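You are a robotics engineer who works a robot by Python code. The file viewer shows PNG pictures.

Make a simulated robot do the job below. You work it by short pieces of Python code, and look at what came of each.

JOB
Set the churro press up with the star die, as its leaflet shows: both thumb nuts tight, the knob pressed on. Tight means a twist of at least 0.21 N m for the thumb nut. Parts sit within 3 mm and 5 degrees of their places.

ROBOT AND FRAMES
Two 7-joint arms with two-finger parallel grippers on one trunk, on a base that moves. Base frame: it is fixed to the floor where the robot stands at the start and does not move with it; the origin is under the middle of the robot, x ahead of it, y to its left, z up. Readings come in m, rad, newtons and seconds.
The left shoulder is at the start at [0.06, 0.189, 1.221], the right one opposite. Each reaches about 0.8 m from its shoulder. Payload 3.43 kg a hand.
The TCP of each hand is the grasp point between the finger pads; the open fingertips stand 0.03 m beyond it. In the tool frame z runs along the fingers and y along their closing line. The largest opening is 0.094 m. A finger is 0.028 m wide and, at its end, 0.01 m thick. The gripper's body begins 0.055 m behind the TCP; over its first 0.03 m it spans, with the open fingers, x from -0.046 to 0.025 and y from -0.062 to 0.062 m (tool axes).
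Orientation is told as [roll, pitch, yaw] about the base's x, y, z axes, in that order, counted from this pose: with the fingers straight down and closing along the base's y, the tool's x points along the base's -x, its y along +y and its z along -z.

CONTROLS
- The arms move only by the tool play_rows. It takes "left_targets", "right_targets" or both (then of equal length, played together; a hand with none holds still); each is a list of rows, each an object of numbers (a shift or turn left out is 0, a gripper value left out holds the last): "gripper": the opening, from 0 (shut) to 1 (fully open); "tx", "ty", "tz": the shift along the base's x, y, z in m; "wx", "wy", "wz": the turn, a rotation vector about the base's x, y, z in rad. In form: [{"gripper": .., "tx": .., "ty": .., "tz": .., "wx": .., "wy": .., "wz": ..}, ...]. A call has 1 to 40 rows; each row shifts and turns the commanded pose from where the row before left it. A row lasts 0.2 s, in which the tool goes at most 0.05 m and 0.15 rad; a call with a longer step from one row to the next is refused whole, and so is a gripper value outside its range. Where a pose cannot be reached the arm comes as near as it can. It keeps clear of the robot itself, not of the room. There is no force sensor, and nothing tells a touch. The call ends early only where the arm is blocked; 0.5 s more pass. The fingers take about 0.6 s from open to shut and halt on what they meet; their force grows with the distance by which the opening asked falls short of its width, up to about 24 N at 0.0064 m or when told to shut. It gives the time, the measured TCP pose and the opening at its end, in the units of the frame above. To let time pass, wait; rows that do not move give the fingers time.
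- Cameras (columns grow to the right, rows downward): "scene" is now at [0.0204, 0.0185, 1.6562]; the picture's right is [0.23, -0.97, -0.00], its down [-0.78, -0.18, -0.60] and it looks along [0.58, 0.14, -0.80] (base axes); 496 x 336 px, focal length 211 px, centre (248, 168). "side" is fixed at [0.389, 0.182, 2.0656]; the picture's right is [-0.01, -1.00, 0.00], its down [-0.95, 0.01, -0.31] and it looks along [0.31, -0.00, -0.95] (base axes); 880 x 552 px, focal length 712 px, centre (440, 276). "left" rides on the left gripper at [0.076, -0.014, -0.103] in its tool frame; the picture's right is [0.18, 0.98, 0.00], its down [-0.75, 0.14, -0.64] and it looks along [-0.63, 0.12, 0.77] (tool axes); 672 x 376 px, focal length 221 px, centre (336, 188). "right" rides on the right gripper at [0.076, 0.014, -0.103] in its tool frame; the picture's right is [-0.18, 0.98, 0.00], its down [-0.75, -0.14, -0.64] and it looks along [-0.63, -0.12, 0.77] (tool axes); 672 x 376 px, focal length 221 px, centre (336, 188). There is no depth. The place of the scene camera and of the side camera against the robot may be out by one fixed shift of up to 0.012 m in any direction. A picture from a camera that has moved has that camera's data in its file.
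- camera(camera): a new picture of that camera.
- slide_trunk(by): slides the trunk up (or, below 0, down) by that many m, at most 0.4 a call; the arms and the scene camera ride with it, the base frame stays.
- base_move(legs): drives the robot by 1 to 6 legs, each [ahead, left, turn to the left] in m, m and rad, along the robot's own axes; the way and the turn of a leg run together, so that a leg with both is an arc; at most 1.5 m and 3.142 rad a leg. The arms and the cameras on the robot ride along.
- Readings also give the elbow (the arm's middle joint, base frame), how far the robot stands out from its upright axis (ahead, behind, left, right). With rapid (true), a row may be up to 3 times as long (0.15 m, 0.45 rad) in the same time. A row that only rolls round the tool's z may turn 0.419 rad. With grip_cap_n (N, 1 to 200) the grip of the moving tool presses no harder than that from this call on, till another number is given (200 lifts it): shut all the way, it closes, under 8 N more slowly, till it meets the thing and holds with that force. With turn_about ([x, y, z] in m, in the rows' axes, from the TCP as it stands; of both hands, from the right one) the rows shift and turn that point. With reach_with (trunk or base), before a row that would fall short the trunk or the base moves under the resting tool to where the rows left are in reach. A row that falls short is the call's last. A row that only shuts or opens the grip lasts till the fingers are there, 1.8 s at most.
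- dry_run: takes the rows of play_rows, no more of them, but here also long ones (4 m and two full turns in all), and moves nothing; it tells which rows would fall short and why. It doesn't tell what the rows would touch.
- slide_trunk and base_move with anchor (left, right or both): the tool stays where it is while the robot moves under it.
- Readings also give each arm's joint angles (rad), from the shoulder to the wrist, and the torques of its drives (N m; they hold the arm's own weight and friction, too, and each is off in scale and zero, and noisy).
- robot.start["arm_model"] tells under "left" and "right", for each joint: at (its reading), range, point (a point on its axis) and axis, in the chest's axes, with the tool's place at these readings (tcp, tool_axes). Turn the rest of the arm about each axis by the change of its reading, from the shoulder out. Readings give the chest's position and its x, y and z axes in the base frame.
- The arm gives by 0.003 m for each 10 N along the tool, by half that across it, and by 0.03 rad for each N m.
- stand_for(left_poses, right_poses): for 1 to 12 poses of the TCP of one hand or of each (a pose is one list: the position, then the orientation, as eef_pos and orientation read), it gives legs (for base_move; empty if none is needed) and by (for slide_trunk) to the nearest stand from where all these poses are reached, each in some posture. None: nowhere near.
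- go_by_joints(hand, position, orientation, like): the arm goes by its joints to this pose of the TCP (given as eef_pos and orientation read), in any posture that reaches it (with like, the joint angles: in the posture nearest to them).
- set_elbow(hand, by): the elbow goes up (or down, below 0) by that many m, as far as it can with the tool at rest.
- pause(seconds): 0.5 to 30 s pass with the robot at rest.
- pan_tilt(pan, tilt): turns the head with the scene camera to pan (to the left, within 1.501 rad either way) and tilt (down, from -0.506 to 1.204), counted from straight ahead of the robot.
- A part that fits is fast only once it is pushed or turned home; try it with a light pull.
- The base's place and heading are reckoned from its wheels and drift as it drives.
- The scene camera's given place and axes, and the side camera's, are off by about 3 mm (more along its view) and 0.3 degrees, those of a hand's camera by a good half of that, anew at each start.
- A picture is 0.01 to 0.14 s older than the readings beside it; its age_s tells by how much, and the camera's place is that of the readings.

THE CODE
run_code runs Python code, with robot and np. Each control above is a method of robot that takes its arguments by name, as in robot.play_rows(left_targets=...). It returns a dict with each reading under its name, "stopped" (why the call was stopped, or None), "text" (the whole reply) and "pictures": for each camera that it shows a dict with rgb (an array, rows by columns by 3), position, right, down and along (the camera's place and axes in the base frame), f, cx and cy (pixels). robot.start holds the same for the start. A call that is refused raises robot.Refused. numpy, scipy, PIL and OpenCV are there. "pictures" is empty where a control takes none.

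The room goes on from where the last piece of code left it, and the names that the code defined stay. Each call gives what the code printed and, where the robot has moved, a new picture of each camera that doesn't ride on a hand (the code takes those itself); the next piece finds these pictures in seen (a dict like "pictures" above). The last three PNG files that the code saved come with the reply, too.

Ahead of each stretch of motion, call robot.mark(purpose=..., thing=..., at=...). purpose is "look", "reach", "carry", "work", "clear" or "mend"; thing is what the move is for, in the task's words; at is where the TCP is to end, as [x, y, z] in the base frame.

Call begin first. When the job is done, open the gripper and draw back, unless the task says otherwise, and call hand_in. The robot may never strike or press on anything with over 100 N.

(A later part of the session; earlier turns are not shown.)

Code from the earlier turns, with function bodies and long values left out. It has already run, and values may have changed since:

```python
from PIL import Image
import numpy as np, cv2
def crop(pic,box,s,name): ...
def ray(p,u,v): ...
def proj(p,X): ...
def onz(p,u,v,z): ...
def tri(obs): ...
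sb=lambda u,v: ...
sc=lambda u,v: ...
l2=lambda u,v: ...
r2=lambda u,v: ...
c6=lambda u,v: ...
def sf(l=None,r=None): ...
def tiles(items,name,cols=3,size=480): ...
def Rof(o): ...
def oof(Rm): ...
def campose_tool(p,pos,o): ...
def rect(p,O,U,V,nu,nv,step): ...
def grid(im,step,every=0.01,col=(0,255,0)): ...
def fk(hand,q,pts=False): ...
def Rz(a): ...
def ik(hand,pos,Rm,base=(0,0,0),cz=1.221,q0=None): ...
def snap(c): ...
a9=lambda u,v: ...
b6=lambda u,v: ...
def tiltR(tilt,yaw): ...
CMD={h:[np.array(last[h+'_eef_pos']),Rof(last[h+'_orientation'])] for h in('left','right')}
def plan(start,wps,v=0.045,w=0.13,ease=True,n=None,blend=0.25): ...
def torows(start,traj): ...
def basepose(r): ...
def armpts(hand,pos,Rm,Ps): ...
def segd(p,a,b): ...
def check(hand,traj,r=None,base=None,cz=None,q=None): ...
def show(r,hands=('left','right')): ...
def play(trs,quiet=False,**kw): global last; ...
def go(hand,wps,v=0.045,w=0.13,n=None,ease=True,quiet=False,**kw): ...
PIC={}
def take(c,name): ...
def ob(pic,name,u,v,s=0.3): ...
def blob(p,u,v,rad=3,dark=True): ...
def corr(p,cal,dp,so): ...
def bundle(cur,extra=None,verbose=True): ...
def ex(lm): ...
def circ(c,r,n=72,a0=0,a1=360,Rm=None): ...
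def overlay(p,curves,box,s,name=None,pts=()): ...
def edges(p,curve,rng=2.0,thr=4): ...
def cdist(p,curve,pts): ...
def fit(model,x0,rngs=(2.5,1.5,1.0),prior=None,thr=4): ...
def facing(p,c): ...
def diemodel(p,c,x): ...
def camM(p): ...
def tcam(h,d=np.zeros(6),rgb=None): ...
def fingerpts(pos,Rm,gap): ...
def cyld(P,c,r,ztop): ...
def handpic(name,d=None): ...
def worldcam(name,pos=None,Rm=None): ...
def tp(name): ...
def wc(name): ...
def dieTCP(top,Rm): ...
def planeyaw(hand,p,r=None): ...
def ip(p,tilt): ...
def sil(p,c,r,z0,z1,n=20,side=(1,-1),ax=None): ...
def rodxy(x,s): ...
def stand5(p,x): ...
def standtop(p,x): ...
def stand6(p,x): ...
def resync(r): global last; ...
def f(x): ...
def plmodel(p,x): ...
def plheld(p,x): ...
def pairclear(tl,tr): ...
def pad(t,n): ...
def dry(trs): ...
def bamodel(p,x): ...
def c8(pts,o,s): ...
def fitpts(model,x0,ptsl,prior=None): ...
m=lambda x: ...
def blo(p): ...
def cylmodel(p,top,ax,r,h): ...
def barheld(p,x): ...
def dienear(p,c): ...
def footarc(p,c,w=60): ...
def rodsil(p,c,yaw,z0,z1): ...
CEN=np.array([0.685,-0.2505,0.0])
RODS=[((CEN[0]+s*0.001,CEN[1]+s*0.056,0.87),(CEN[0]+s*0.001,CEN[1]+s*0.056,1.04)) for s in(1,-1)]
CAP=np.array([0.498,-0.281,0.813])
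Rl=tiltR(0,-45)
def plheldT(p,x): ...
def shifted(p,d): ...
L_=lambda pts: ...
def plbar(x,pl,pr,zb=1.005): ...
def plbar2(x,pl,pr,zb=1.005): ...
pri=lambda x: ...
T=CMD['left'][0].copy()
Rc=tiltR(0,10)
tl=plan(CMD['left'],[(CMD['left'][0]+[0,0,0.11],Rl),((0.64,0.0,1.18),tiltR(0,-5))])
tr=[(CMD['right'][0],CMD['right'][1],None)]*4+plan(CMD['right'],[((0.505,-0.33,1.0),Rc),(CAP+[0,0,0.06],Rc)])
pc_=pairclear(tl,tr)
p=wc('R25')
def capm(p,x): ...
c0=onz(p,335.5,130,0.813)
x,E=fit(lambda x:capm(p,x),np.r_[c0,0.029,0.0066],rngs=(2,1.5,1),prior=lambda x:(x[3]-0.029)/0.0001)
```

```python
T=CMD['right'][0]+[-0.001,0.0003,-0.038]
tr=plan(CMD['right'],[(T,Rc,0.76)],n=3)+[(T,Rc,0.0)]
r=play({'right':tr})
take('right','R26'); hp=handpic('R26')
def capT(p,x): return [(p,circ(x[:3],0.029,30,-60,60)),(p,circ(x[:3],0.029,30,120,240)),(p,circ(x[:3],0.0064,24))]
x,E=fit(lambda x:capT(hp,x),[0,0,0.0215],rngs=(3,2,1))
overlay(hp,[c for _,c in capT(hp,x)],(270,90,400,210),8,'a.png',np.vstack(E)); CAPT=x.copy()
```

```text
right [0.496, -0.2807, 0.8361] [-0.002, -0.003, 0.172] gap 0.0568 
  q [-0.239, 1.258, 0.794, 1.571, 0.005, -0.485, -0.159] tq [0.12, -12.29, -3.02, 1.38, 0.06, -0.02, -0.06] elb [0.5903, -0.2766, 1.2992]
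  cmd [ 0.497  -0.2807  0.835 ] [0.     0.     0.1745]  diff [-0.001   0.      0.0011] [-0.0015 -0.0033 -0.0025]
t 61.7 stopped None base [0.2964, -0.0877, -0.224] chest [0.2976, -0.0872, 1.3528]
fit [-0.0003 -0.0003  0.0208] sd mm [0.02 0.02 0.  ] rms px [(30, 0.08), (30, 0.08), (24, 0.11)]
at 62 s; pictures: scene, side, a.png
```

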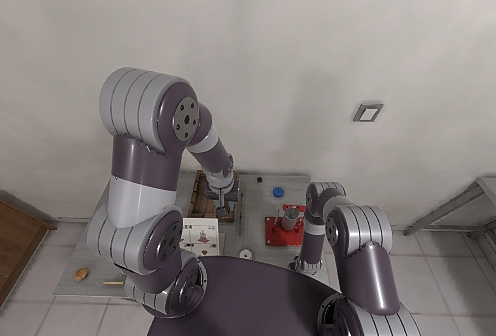

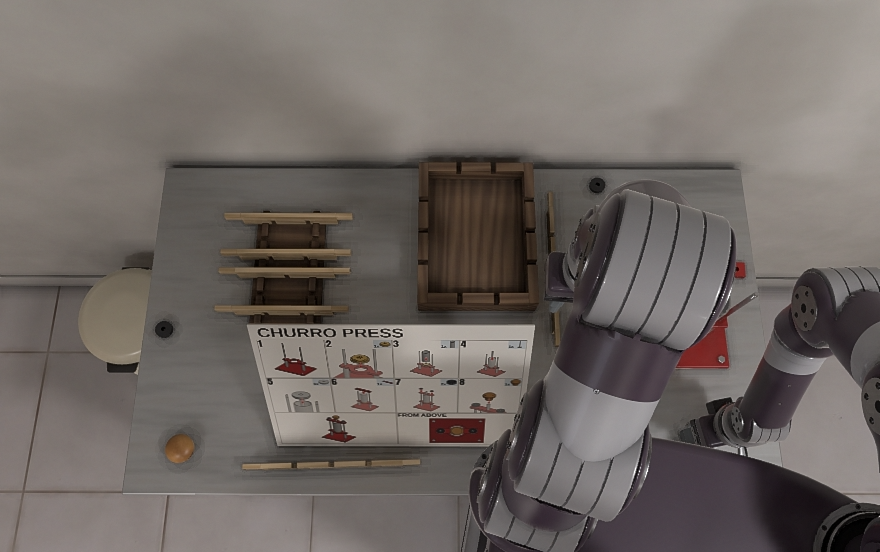

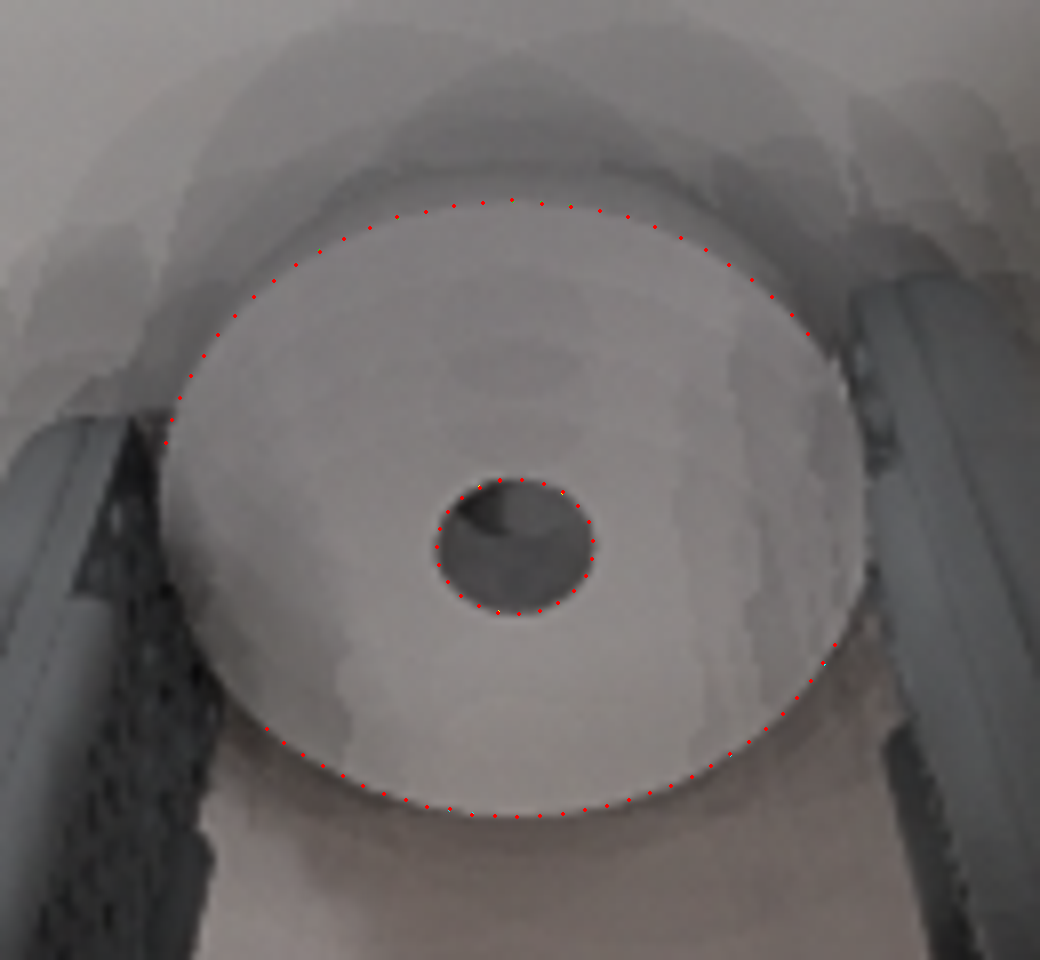

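```python
Rc=tiltR(0,18)
T=np.array([CEN[0],CEN[1],1.1055])
tr=plan(CMD['right'],[((0.505,-0.278,0.95),tiltR(0,12)),((0.56,-0.265,1.135),tiltR(0,16)),((T[0],T[1],1.125),Rc),(T,Rc)])
print(np.round([t[0] for t in tr],3)); pc_=pairclear([(CMD['left'][0],CMD['left'][1],None)],tr); print(pc_)
if dry({'right':tr}) and min(pc_)>0.03:
    robot.mark(purpose='carry',thing='cap',at=[T[0],T[1],1.032])
    r=play({'right':tr})
    take('right','R27'); crop(PIC['R27'],(255,50,415,210),7,'a.png'); take('left','L27'); crop(PIC['L27'],(10,50,230,170),6.5,'b.png')
```

```text
[[ 0.499 -0.28   0.858]
 [ 0.502 -0.279  0.901]
 [ 0.507 -0.278  0.943]
 [ 0.516 -0.276  0.984]
 [ 0.527 -0.273  1.025]
 [ 0.539 -0.27   1.065]
 [ 0.554 -0.267  1.101]
 [ 0.579 -0.263  1.123]
 [ 0.614 -0.259  1.13 ]
 [ 0.656 -0.254  1.127]
 [ 0.684 -0.251  1.12 ]
 [ 0.685 -0.25   1.106]]
[0.16, 0.166, 0.175, 0.179, 0.176, 0.153, 0.139, 0.131, 0.124, 0.115, 0.115, 0.116]
every row is in reach
right [0.6842, -0.2492, 1.1055] [0.0, 0.0, 0.31] gap 0.0568 
  q [-0.312, 0.604, 0.332, 1.829, -0.002, 0.377, -0.215] tq [0.03, -14.95, -8.39, -2.82, -0.04, -0.13, -0.06] elb [0.5479, -0.2623, 1.5495]
  cmd [ 0.685  -0.2505  1.1055] [0.     0.     0.3142]  diff [-0.0008  0.0013  0.    ] [ 0.      0.     -0.0042]
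t 64.6 stopped None base [0.2964, -0.0877, -0.224] chest [0.2977, -0.0872, 1.3529]
at 65 s; pictures: scene, side, a.png, b.png
```

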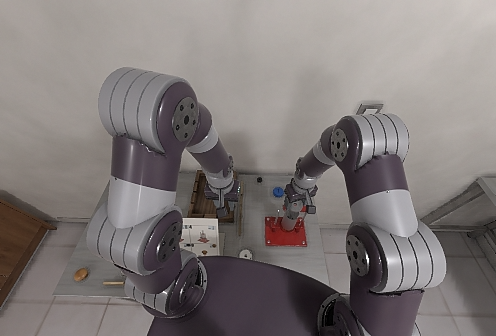

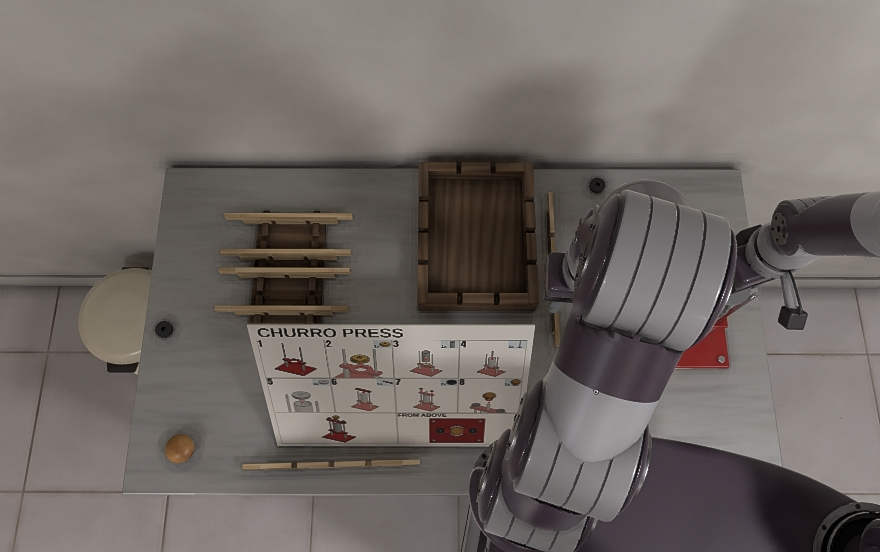

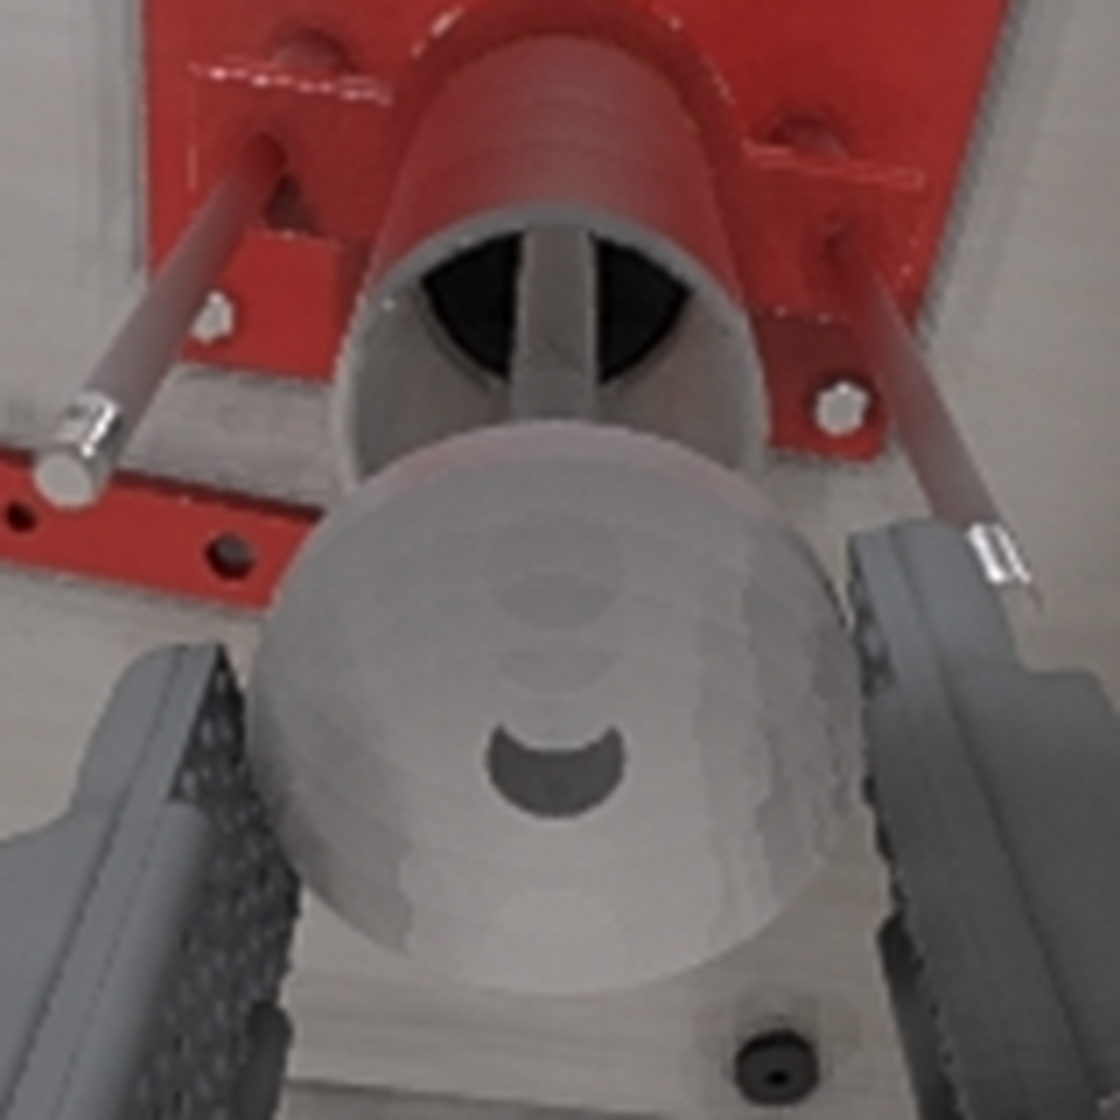

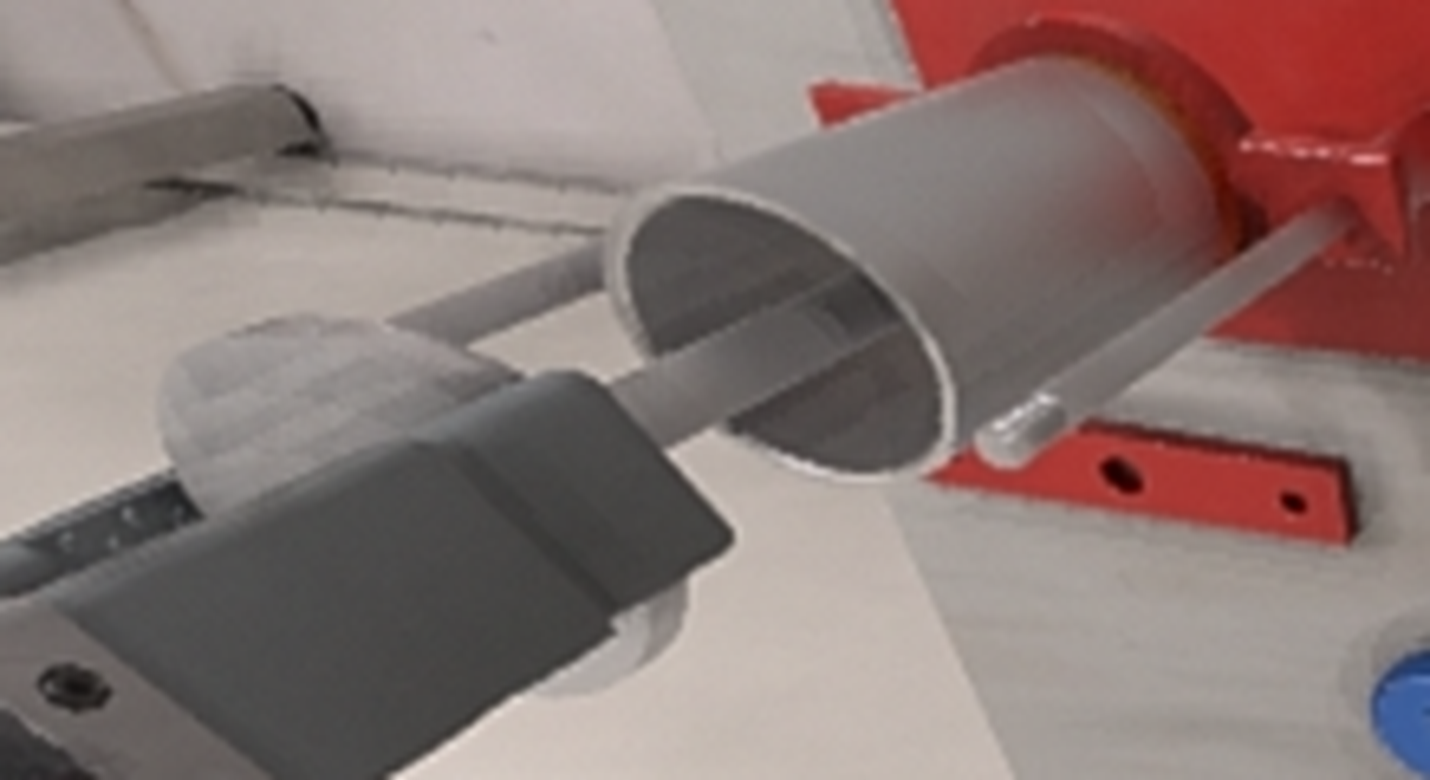

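```python
pr,pl=wc('R27'),wc('L27'); pos,Rm=tp('R27'); K=pos+Rm@CAPT
def capjoint(x):
    B=np.array(x[:3]); l=shifted(pl,x[3:6]); Rd_=np.array(x[6:8]); a=facing(pr,B)
    o=[(pr,circ(B,0.029,40,a-80,a+80))]+sil(pr,B,0.029,B[2]-0.09,B[2]-0.01)+sil(pr,Rd_,0.006,B[2]-0.08,B[2]-0.035,15)+rodsil(pr,B,x[8],B[2]-0.06,B[2]+0.01)
    a=facing(l,B); o+=[(l,circ(B,0.0267,40,a-110,a+110))]+sil(l,Rd_,0.006,B[2]+0.028,B[2]+0.04,8)+[(l,circ(K,0.029,20,a+95,a+150)),(l,circ(K,0.029,10,a-100,a-75))]
    return o
x0=np.r_[0.6855,-0.2503,1.005,0,0,0,0.6855,-0.2503,-0.018]
M=capjoint(x0); overlay(M[9][0],[c for _,c in M[9:]],(10,50,230,170),6.5,'c.png')
x,E=fit(capjoint,x0,rngs=(2.5,1.5,1),prior=lambda x:np.r_[x[3:6]/0.002,(x[2]-1.005)/0.001,(x[8]+0.018)/0.01])
M=capjoint(x); overlay(pr,[c for _,c in M[:9]],(255,50,415,160),8,'a.png',np.vstack(E[:9])); overlay(M[9][0],[c for _,c in M[9:]],(10,50,230,170),6.5,'b.png',np.vstack(E[9:]))
print('barrel-cap',x[:3]-K,'rod-cap',x[6:8]-K[:2])
```

```text
fit [ 0.6853 -0.2508  1.0043  0.0005  0.0023  0.0018  0.6844 -0.2502 -0.0067] sd mm [0.06 0.05 0.28 0.22 0.45 0.32 0.12 0.11 1.96] rms px [(38, 0.25), (20, 0.25), (20, 0.19), (15, 0.42), (15, 0.37), (15, 0.21), (16, 0.31), (19, 0.43), (20, 0.14), (37, 0.28), (6, 0.19), (7, 0.13), (20, 0.15), (10, 0.28)]
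barrel-cap [ 0.0007 -0.0014 -0.0805] rod-cap [-0.0002 -0.0008]
at 65 s; pictures: c.png, a.png, b.png
```

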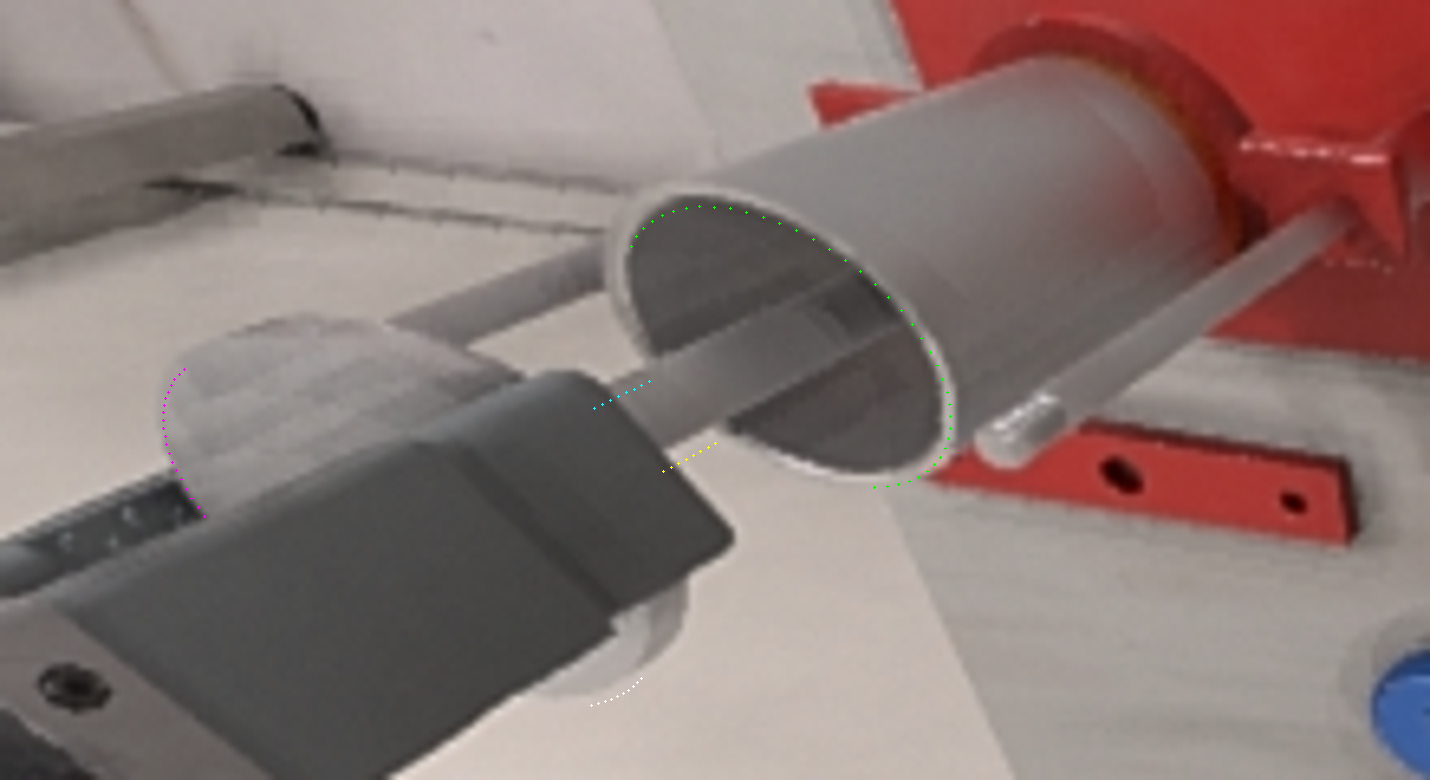

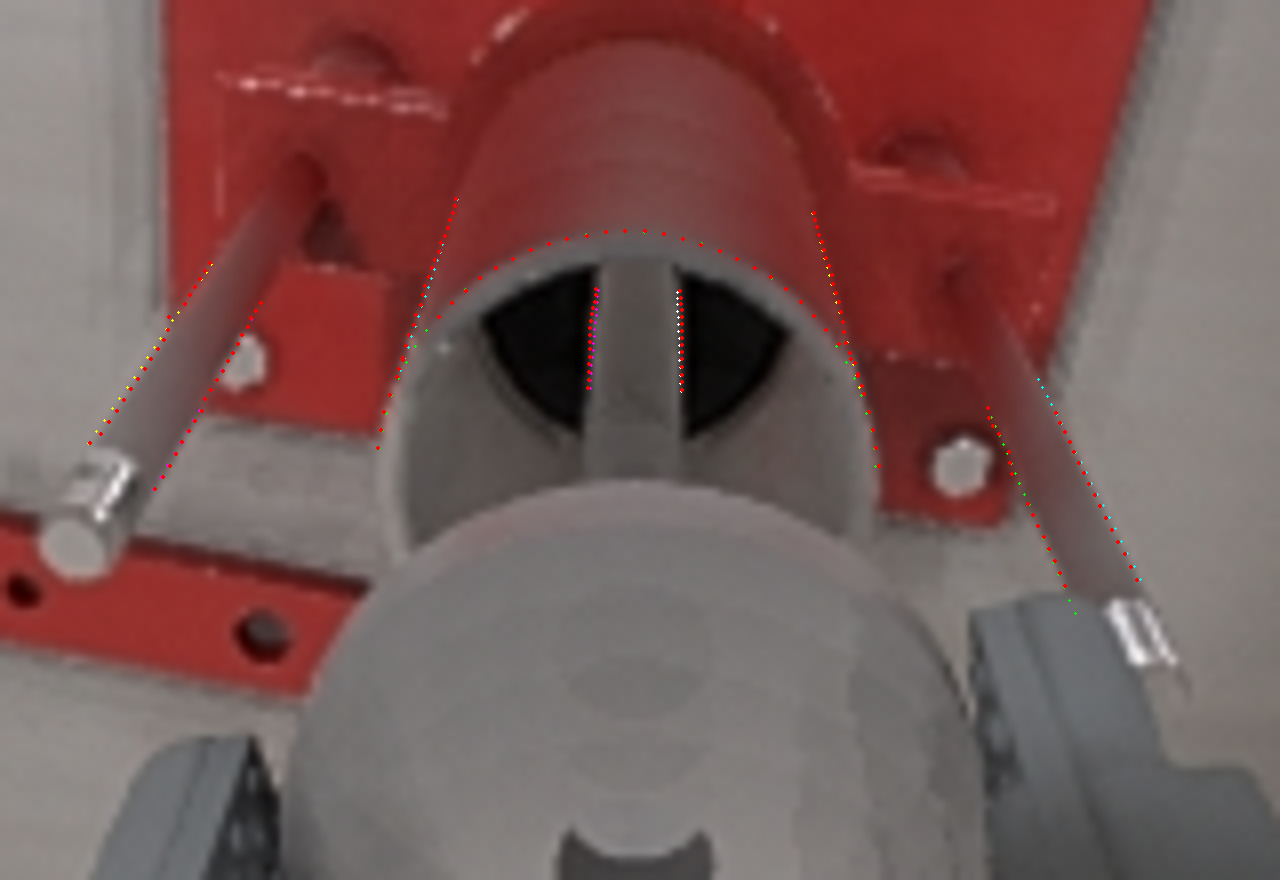

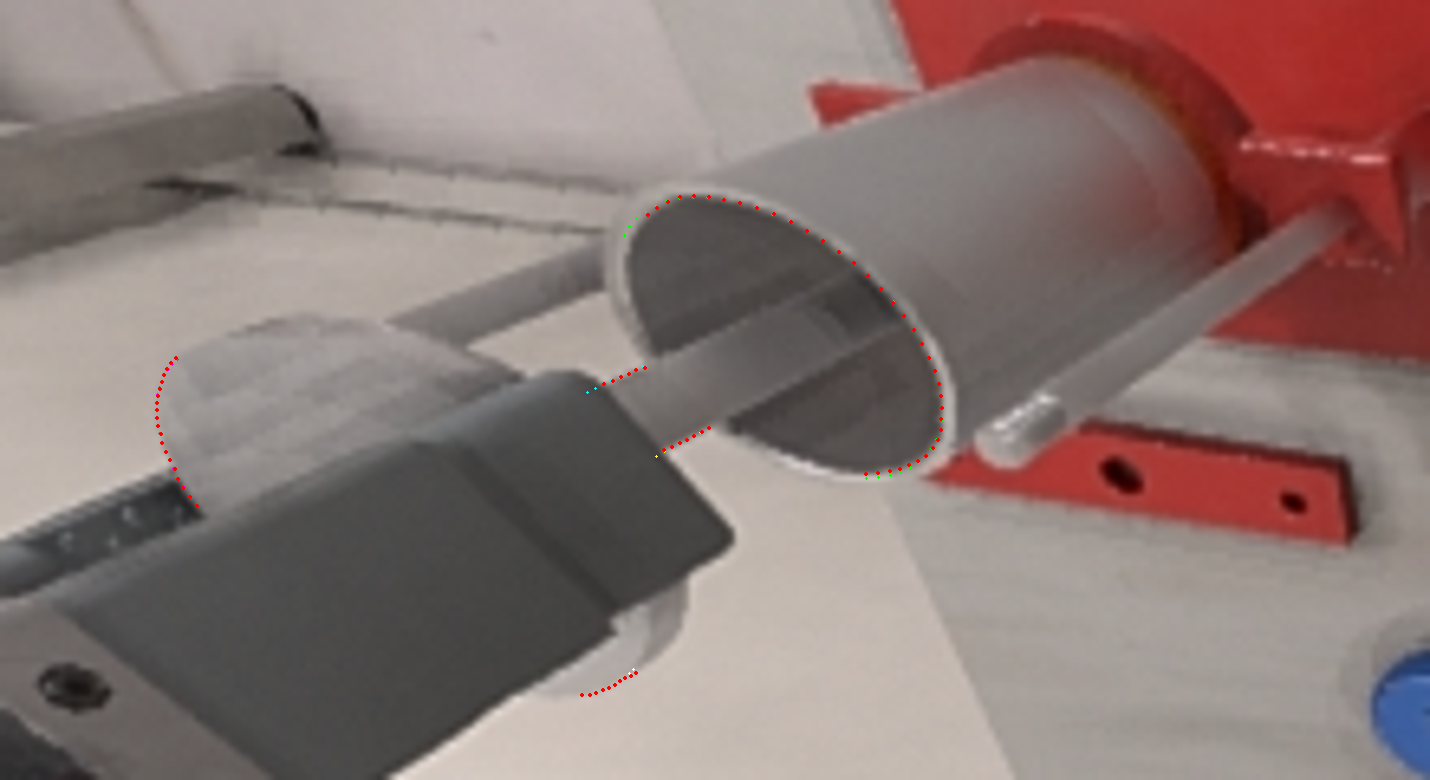

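```python
T=CMD['right'][0]+[0.0001,-0.0009,-0.022]
r=play({'right':[(T+[0,0,dz],Rc,None) for dz in(0.016,0.011,0.006,0.0)]})
take('right','R28'); crop(PIC['R28'],(255,50,415,210),7,'a.png')
```

```text
right [0.6854, -0.2493, 1.0847] [0.0, 0.001, 0.31] gap 0.0568 
  q [-0.312, 0.658, 0.351, 1.796, -0.003, 0.337, -0.215] tq [-0.18, -15.06, -8.45, -2.85, 0.08, -0.13, -0.09] elb [0.5626, -0.2595, 1.5343]
  cmd [ 0.6851 -0.2514  1.0835] [0.     0.     0.3142]  diff [0.0003 0.0021 0.0012] [-0.0003  0.001  -0.0042]
t 65.7 stopped None base [0.2964, -0.0877, -0.224] chest [0.298, -0.0872, 1.3528]
at 66 s; pictures: scene, side, a.png
```

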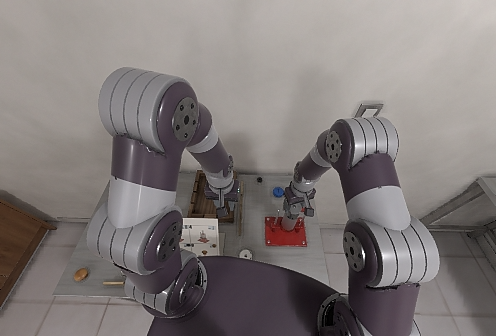

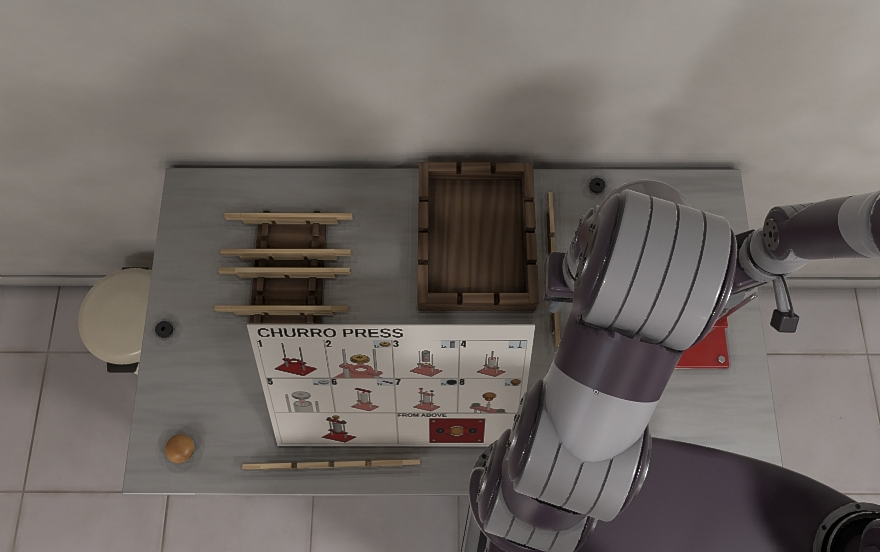

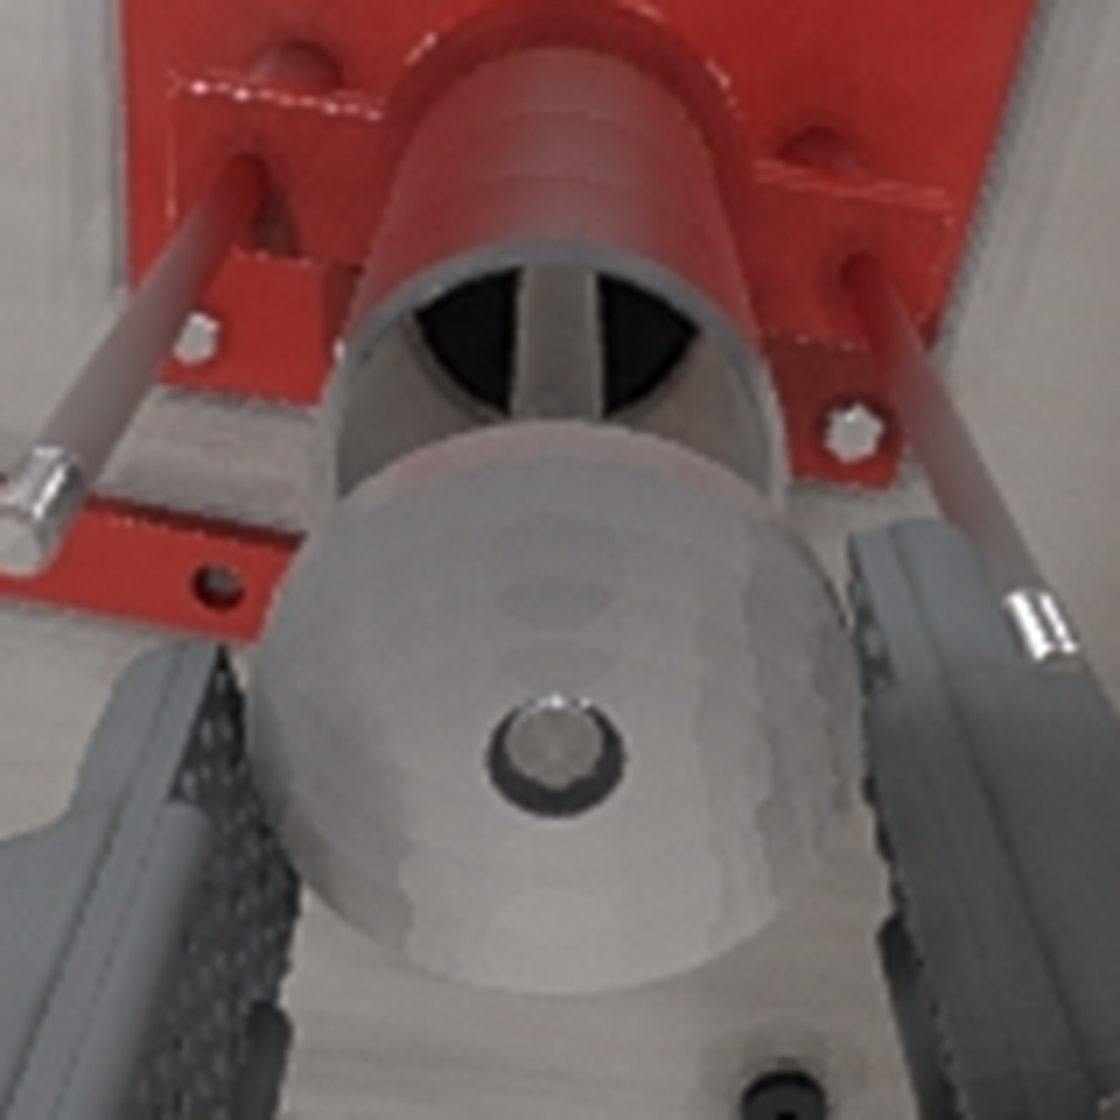

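```python
pr=wc('R28'); pos,Rm=tp('R28'); K=pos+Rm@CAPT
def barrim(x):
    B=np.array(x[:3]); a=facing(pr,B)
    return [(pr,circ(B,0.029,40,a-65,a+65))]+sil(pr,B,0.029,B[2]-0.09,B[2]-0.01)
x,E=fit(barrim,np.r_[K[:2],K[2]-0.0588],rngs=(1.5,1),prior=lambda x:(x[2]-K[2]+0.0588)/0.0005)
d=x-K; print(d)
if np.abs(d[:2]).max()<0.002:
    T=CMD['right'][0]+[d[0]*0.7,d[1]*0.7,d[2]+0.0068]
    tr=plan(CMD['right'],[(T+[0,0,0.009],Rc)],v=0.016)+[(T+[0,0,0.004],Rc,None),(T,Rc,None)]
    r=play({'right':tr})
    take('right','R29'); crop(PIC['R29'],(255,50,415,240),6,'a.png'); take('left','L29'); crop(PIC['L29'],(40,50,230,170),7.5,'b.png')
```

```text
fit [ 0.6849 -0.2504  1.0046] sd mm [0.22 0.13 0.78] rms px [(21, 0.21), (1, 0.56), (20, 0.14)]
[-0.0009 -0.001  -0.0593]
right [0.6846, -0.2483, 1.0338] [0.0, 0.001, 0.311] gap 0.0568 
  q [-0.311, 0.789, 0.391, 1.716, -0.002, 0.248, -0.22] tq [0.01, -13.77, -7.79, -2.65, -0.01, -0.19, 0.0] elb [0.5838, -0.2596, 1.4939]
  cmd [ 0.6845 -0.2521  1.031 ] [0.     0.     0.3142]  diff [0.0001 0.0038 0.0028] [-0.0003  0.001  -0.0032]
t 67.2 stopped None base [0.2964, -0.0877, -0.224] chest [0.2971, -0.087, 1.353]
at 67 s; pictures: scene, side, a.png, b.png
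```

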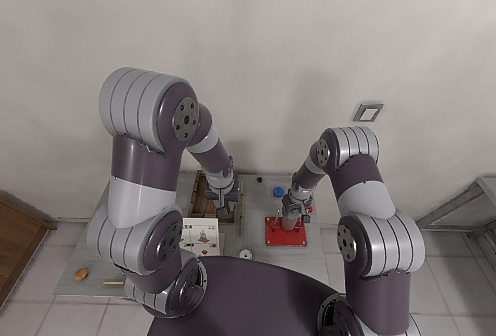

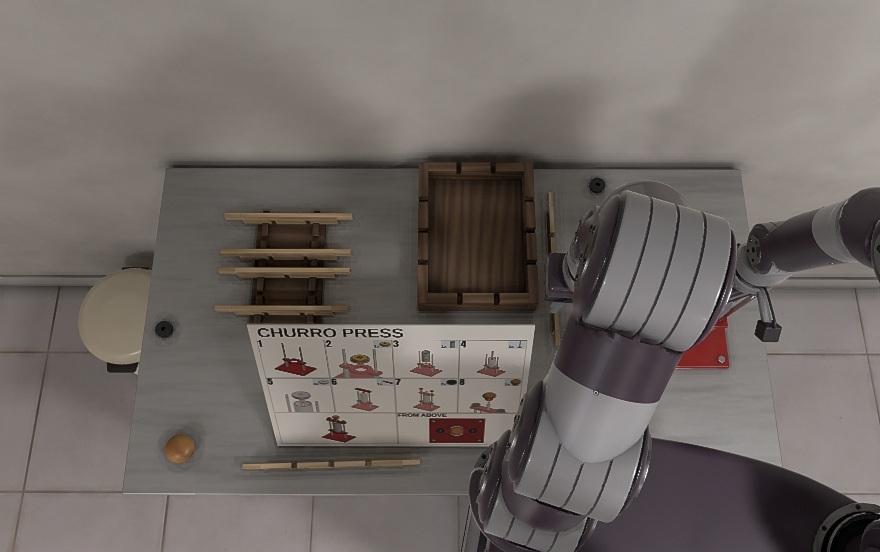

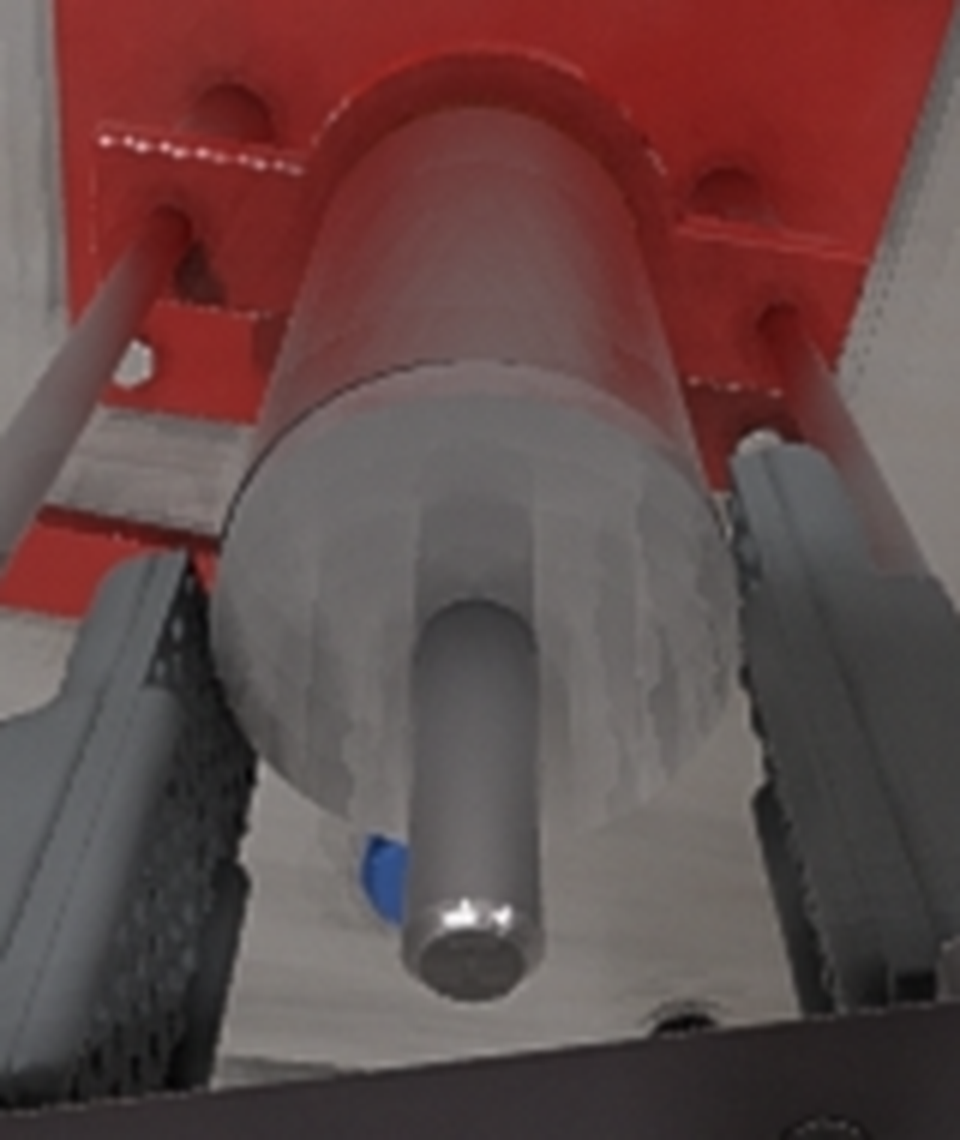

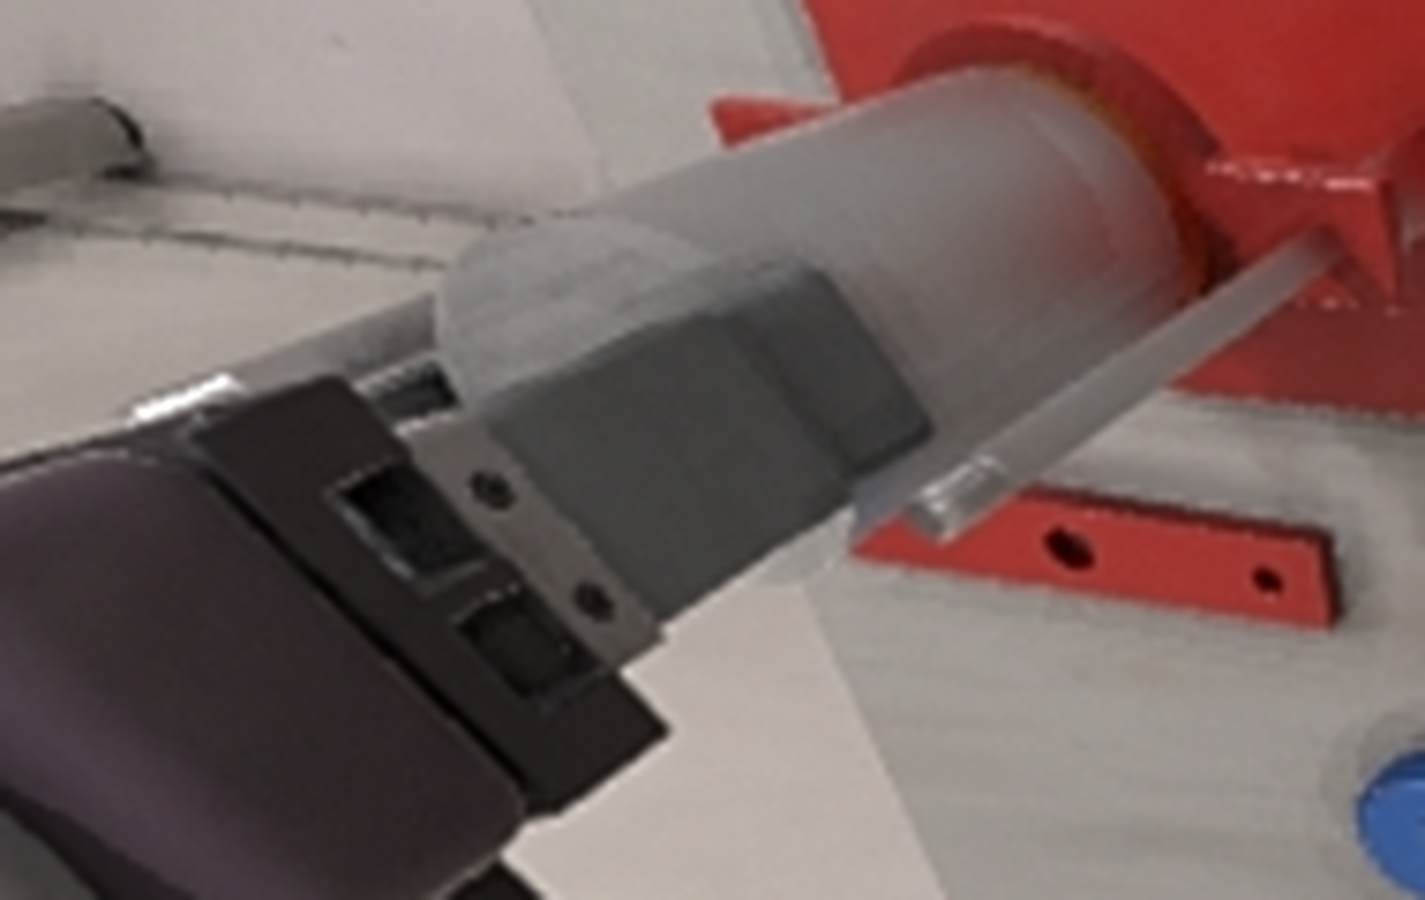

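```python
robot.mark(purpose='clear',thing='cap',at=[0.685,-0.251,1.13])
r=play({'right':[(CMD['right'][0],Rc,0.71)]},quiet=True)
take('right','R30'); crop(PIC['R30'],(255,50,415,240),6,'a.png')
pr=wc('R30'); x,E=fit(lambda x:[(pr,circ(x[:3],0.029,40,facing(pr,x)-80,facing(pr,x)+80))],tp('R30')[0]+tp('R30')[1]@CAPT,rngs=(2,1),thr=2)
RODS=RODS[:2]+[((CEN[0],CEN[1],0.9),(CEN[0],CEN[1],1.063))]
BAR=np.array([0.8042,-0.3262,0.8117]); Rr=tiltR(0,90-4.7)
tr=plan(CMD['right'],[(CMD['right'][0]+[0,0,0.11],Rc),((0.805,-0.326,1.10),tiltR(0,70),0.56),(BAR+[0,0,0.13],Rr),(BAR+[0,0,0.06],Rr)])
q=check('right',tr+[(BAR+[0,0,0.02],Rr,None)]); print(pairclear([(CMD['left'][0],CMD['left'][1],None)],tr))
ok=dry({'right':tr+[(BAR+[0,0,0.02],Rr,None)]})
```

```text
fit [ 0.6844 -0.2503  1.0145] sd mm [0.15 0.05 0.41] rms px [(36, 0.25)]
[ 0.684 -0.252  1.055] [-0.31  0.73  0.38  1.75  0.    0.28 -0.23] err 0.000 0.00 rod 0.044 body elb [ 0.58 -0.26  1.51] minz 1.110
[ 0.685 -0.252  1.099] [-0.31  0.63  0.34  1.81  0.    0.37 -0.23] err 0.000 0.00 rod 0.087 body elb [ 0.56 -0.26  1.54] minz 1.154
[ 0.69  -0.256  1.127] [-0.3   0.57  0.31  1.82  0.    0.44 -0.25] err 0.000 0.00 rod 0.115 body elb [ 0.54 -0.27  1.56] minz 1.182
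[ 0.703 -0.263  1.135] [-0.28  0.59  0.28  1.78  0.    0.49 -0.4 ] err 0.000 0.00 rod 0.123 body elb [ 0.54 -0.27  1.56] minz 1.190
[ 0.72  -0.274  1.129] [-0.25  0.64  0.27  1.71  0.    0.52 -0.55] err 0.000 0.00 rod 0.117 body elb [ 0.55 -0.28  1.55] minz 1.184
[ 0.737 -0.284  1.123] [-0.22  0.7   0.25  1.64  0.    0.56 -0.71] err 0.000 0.00 rod 0.111 body elb [ 0.56 -0.28  1.54] minz 1.178
[ 0.754 -0.295  1.117] [-0.2   0.76  0.22  1.57  0.    0.59 -0.86] err 0.000 0.00 rod 0.107 body elb [ 0.57 -0.29  1.53] minz 1.172
[ 0.771 -0.305  1.112] [-0.18  0.82  0.2   1.49  0.    0.63 -1.01] err 0.000 0.00 rod 0.107 body elb [ 0.58 -0.3   1.51] minz 1.167
[ 0.786 -0.315  1.103] [-0.16  0.89  0.18  1.41  0.    0.67 -1.16] err 0.000 0.00 rod 0.107 body elb [ 0.59 -0.3   1.5 ] minz 1.158
[ 0.797 -0.321  1.083] [-0.15  0.97  0.16  1.33  0.    0.67 -1.3 ] err 0.000 0.00 rod 0.097 body elb [ 0.6  -0.31  1.48] minz 1.138
[ 0.803 -0.325  1.053] [-0.14  1.06  0.16  1.26  0.    0.65 -1.38] err 0.000 0.00 rod 0.081 body elb [ 0.61 -0.31  1.45] minz 1.108
[ 0.805 -0.326  1.012] [-0.14  1.17  0.17  1.19  0.    0.61 -1.46] err 0.000 0.00 rod 0.062 body elb [ 0.62 -0.31  1.42] minz 1.067
[ 0.804 -0.326  0.967] [-0.14  1.3   0.16  1.1   0.    0.59 -1.53] err 0.000 0.00 rod 0.056 body elb [ 0.63 -0.31  1.38] minz 1.022
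[ 0.804 -0.326  0.923] [-0.14  1.45  0.14  0.98  0.    0.58 -1.57] err 0.000 0.00 rod 0.055 body elb [ 0.63 -0.31  1.34] minz 0.978
[ 0.804 -0.326  0.887] [-0.14  1.59  0.1   0.85  0.    0.6  -1.57] err 0.000 0.00 rod 0.055 body elb [ 0.62 -0.31  1.3 ] minz 0.942
[ 0.804 -0.326  0.872] [-0.14  1.66  0.08  0.79  0.    0.61 -1.57] err 0.000 0.00 rod 0.055 body elb [ 0.62 -0.31  1.28] minz 0.927
[ 0.804 -0.326  0.832] [-0.14  1.91 -0.03  0.56  0.    0.71 -1.57] err 0.000 0.00 rod 0.031 fore elb [ 0.6  -0.31  1.22] minz 0.887
[0.131, 0.118, 0.122, 0.127, 0.138, 0.151, 0.164, 0.179, 0.194, 0.208, 0.211, 0.208, 0.201, 0.192, 0.189, 0.189]
every row is in reach
at 68 s; pictures: scene, side, a.png
```

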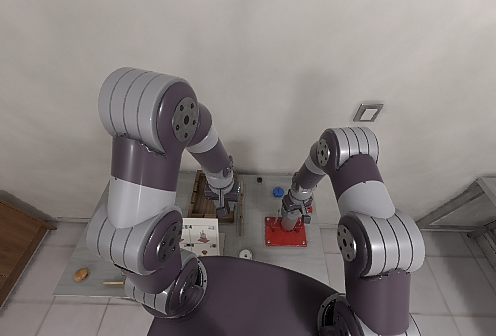

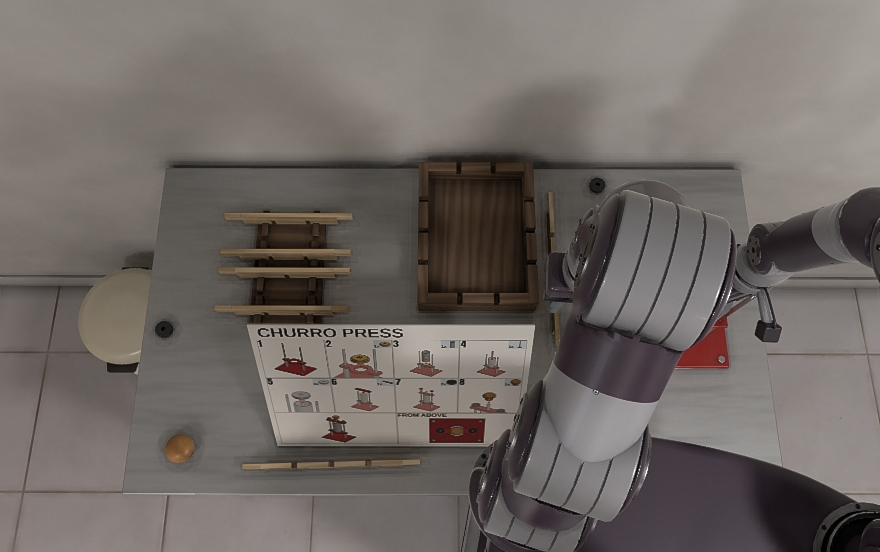

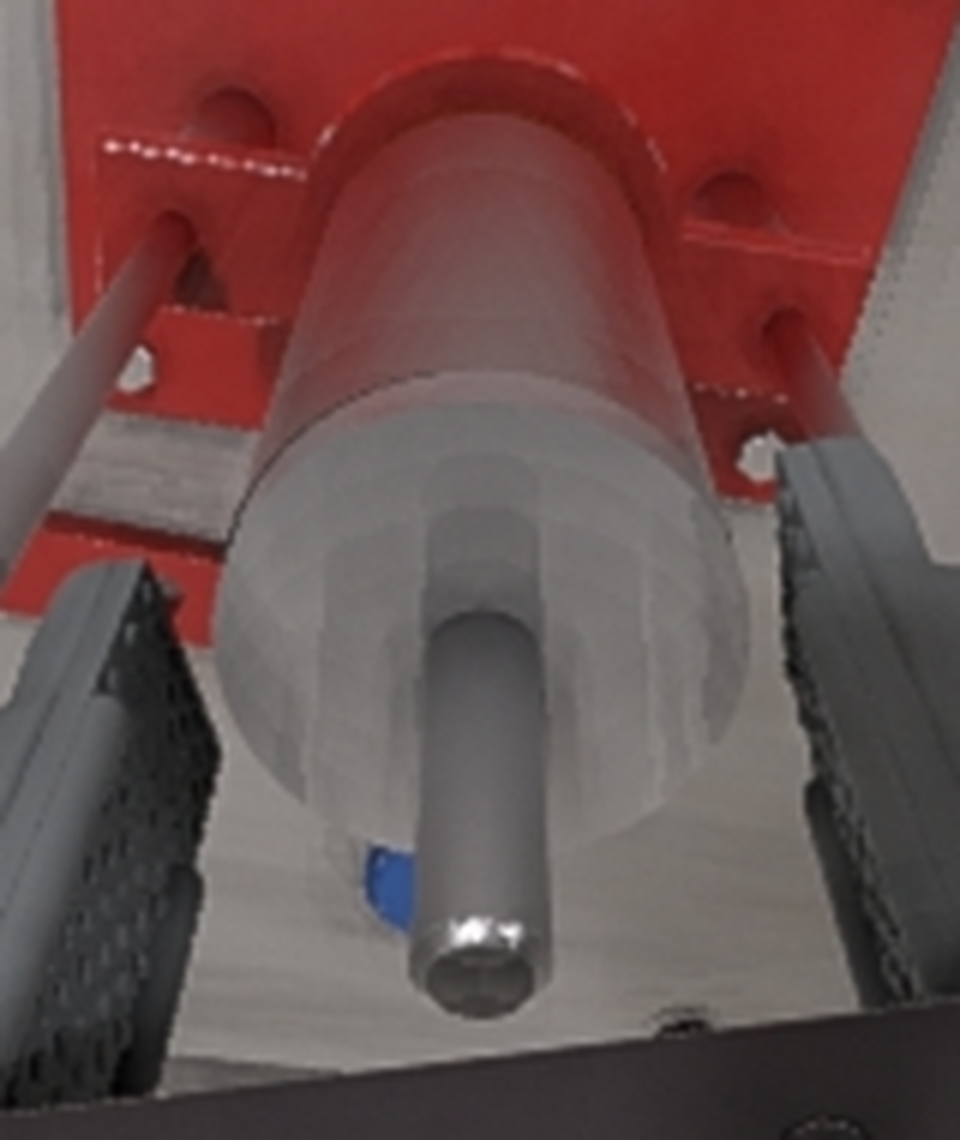

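```python
robot.mark(purpose='reach',thing='cross bar',at=(BAR+[0,0,0.02]).tolist())
r=play({'right':tr})
take('right','R31'); crop(PIC['R31'],(0,0,672,376),2,'a.png'); take('left','L31'); crop(PIC['L31'],(40,50,230,170),7.5,'b.png')
```

```text
right [0.8024, -0.3289, 0.8744] [0.003, -0.005, 1.487] gap 0.0528 
  q [-0.126, 1.614, 0.129, 0.799, 0.009, 0.597, -1.587] tq [-0.12, -19.02, -9.26, -3.87, 0.03, 0.01, 0.0] elb [0.6226, -0.3151, 1.2831]
  cmd [ 0.8042 -0.3262  0.8717] [0.     0.     1.4888]  diff [-0.0018 -0.0027  0.0027] [ 0.0052  0.0026 -0.0018]
t 72.1 stopped None base [0.2964, -0.0877, -0.224] chest [0.2985, -0.0876, 1.3528]
at 72 s; pictures: scene, side, a.png, b.png
```

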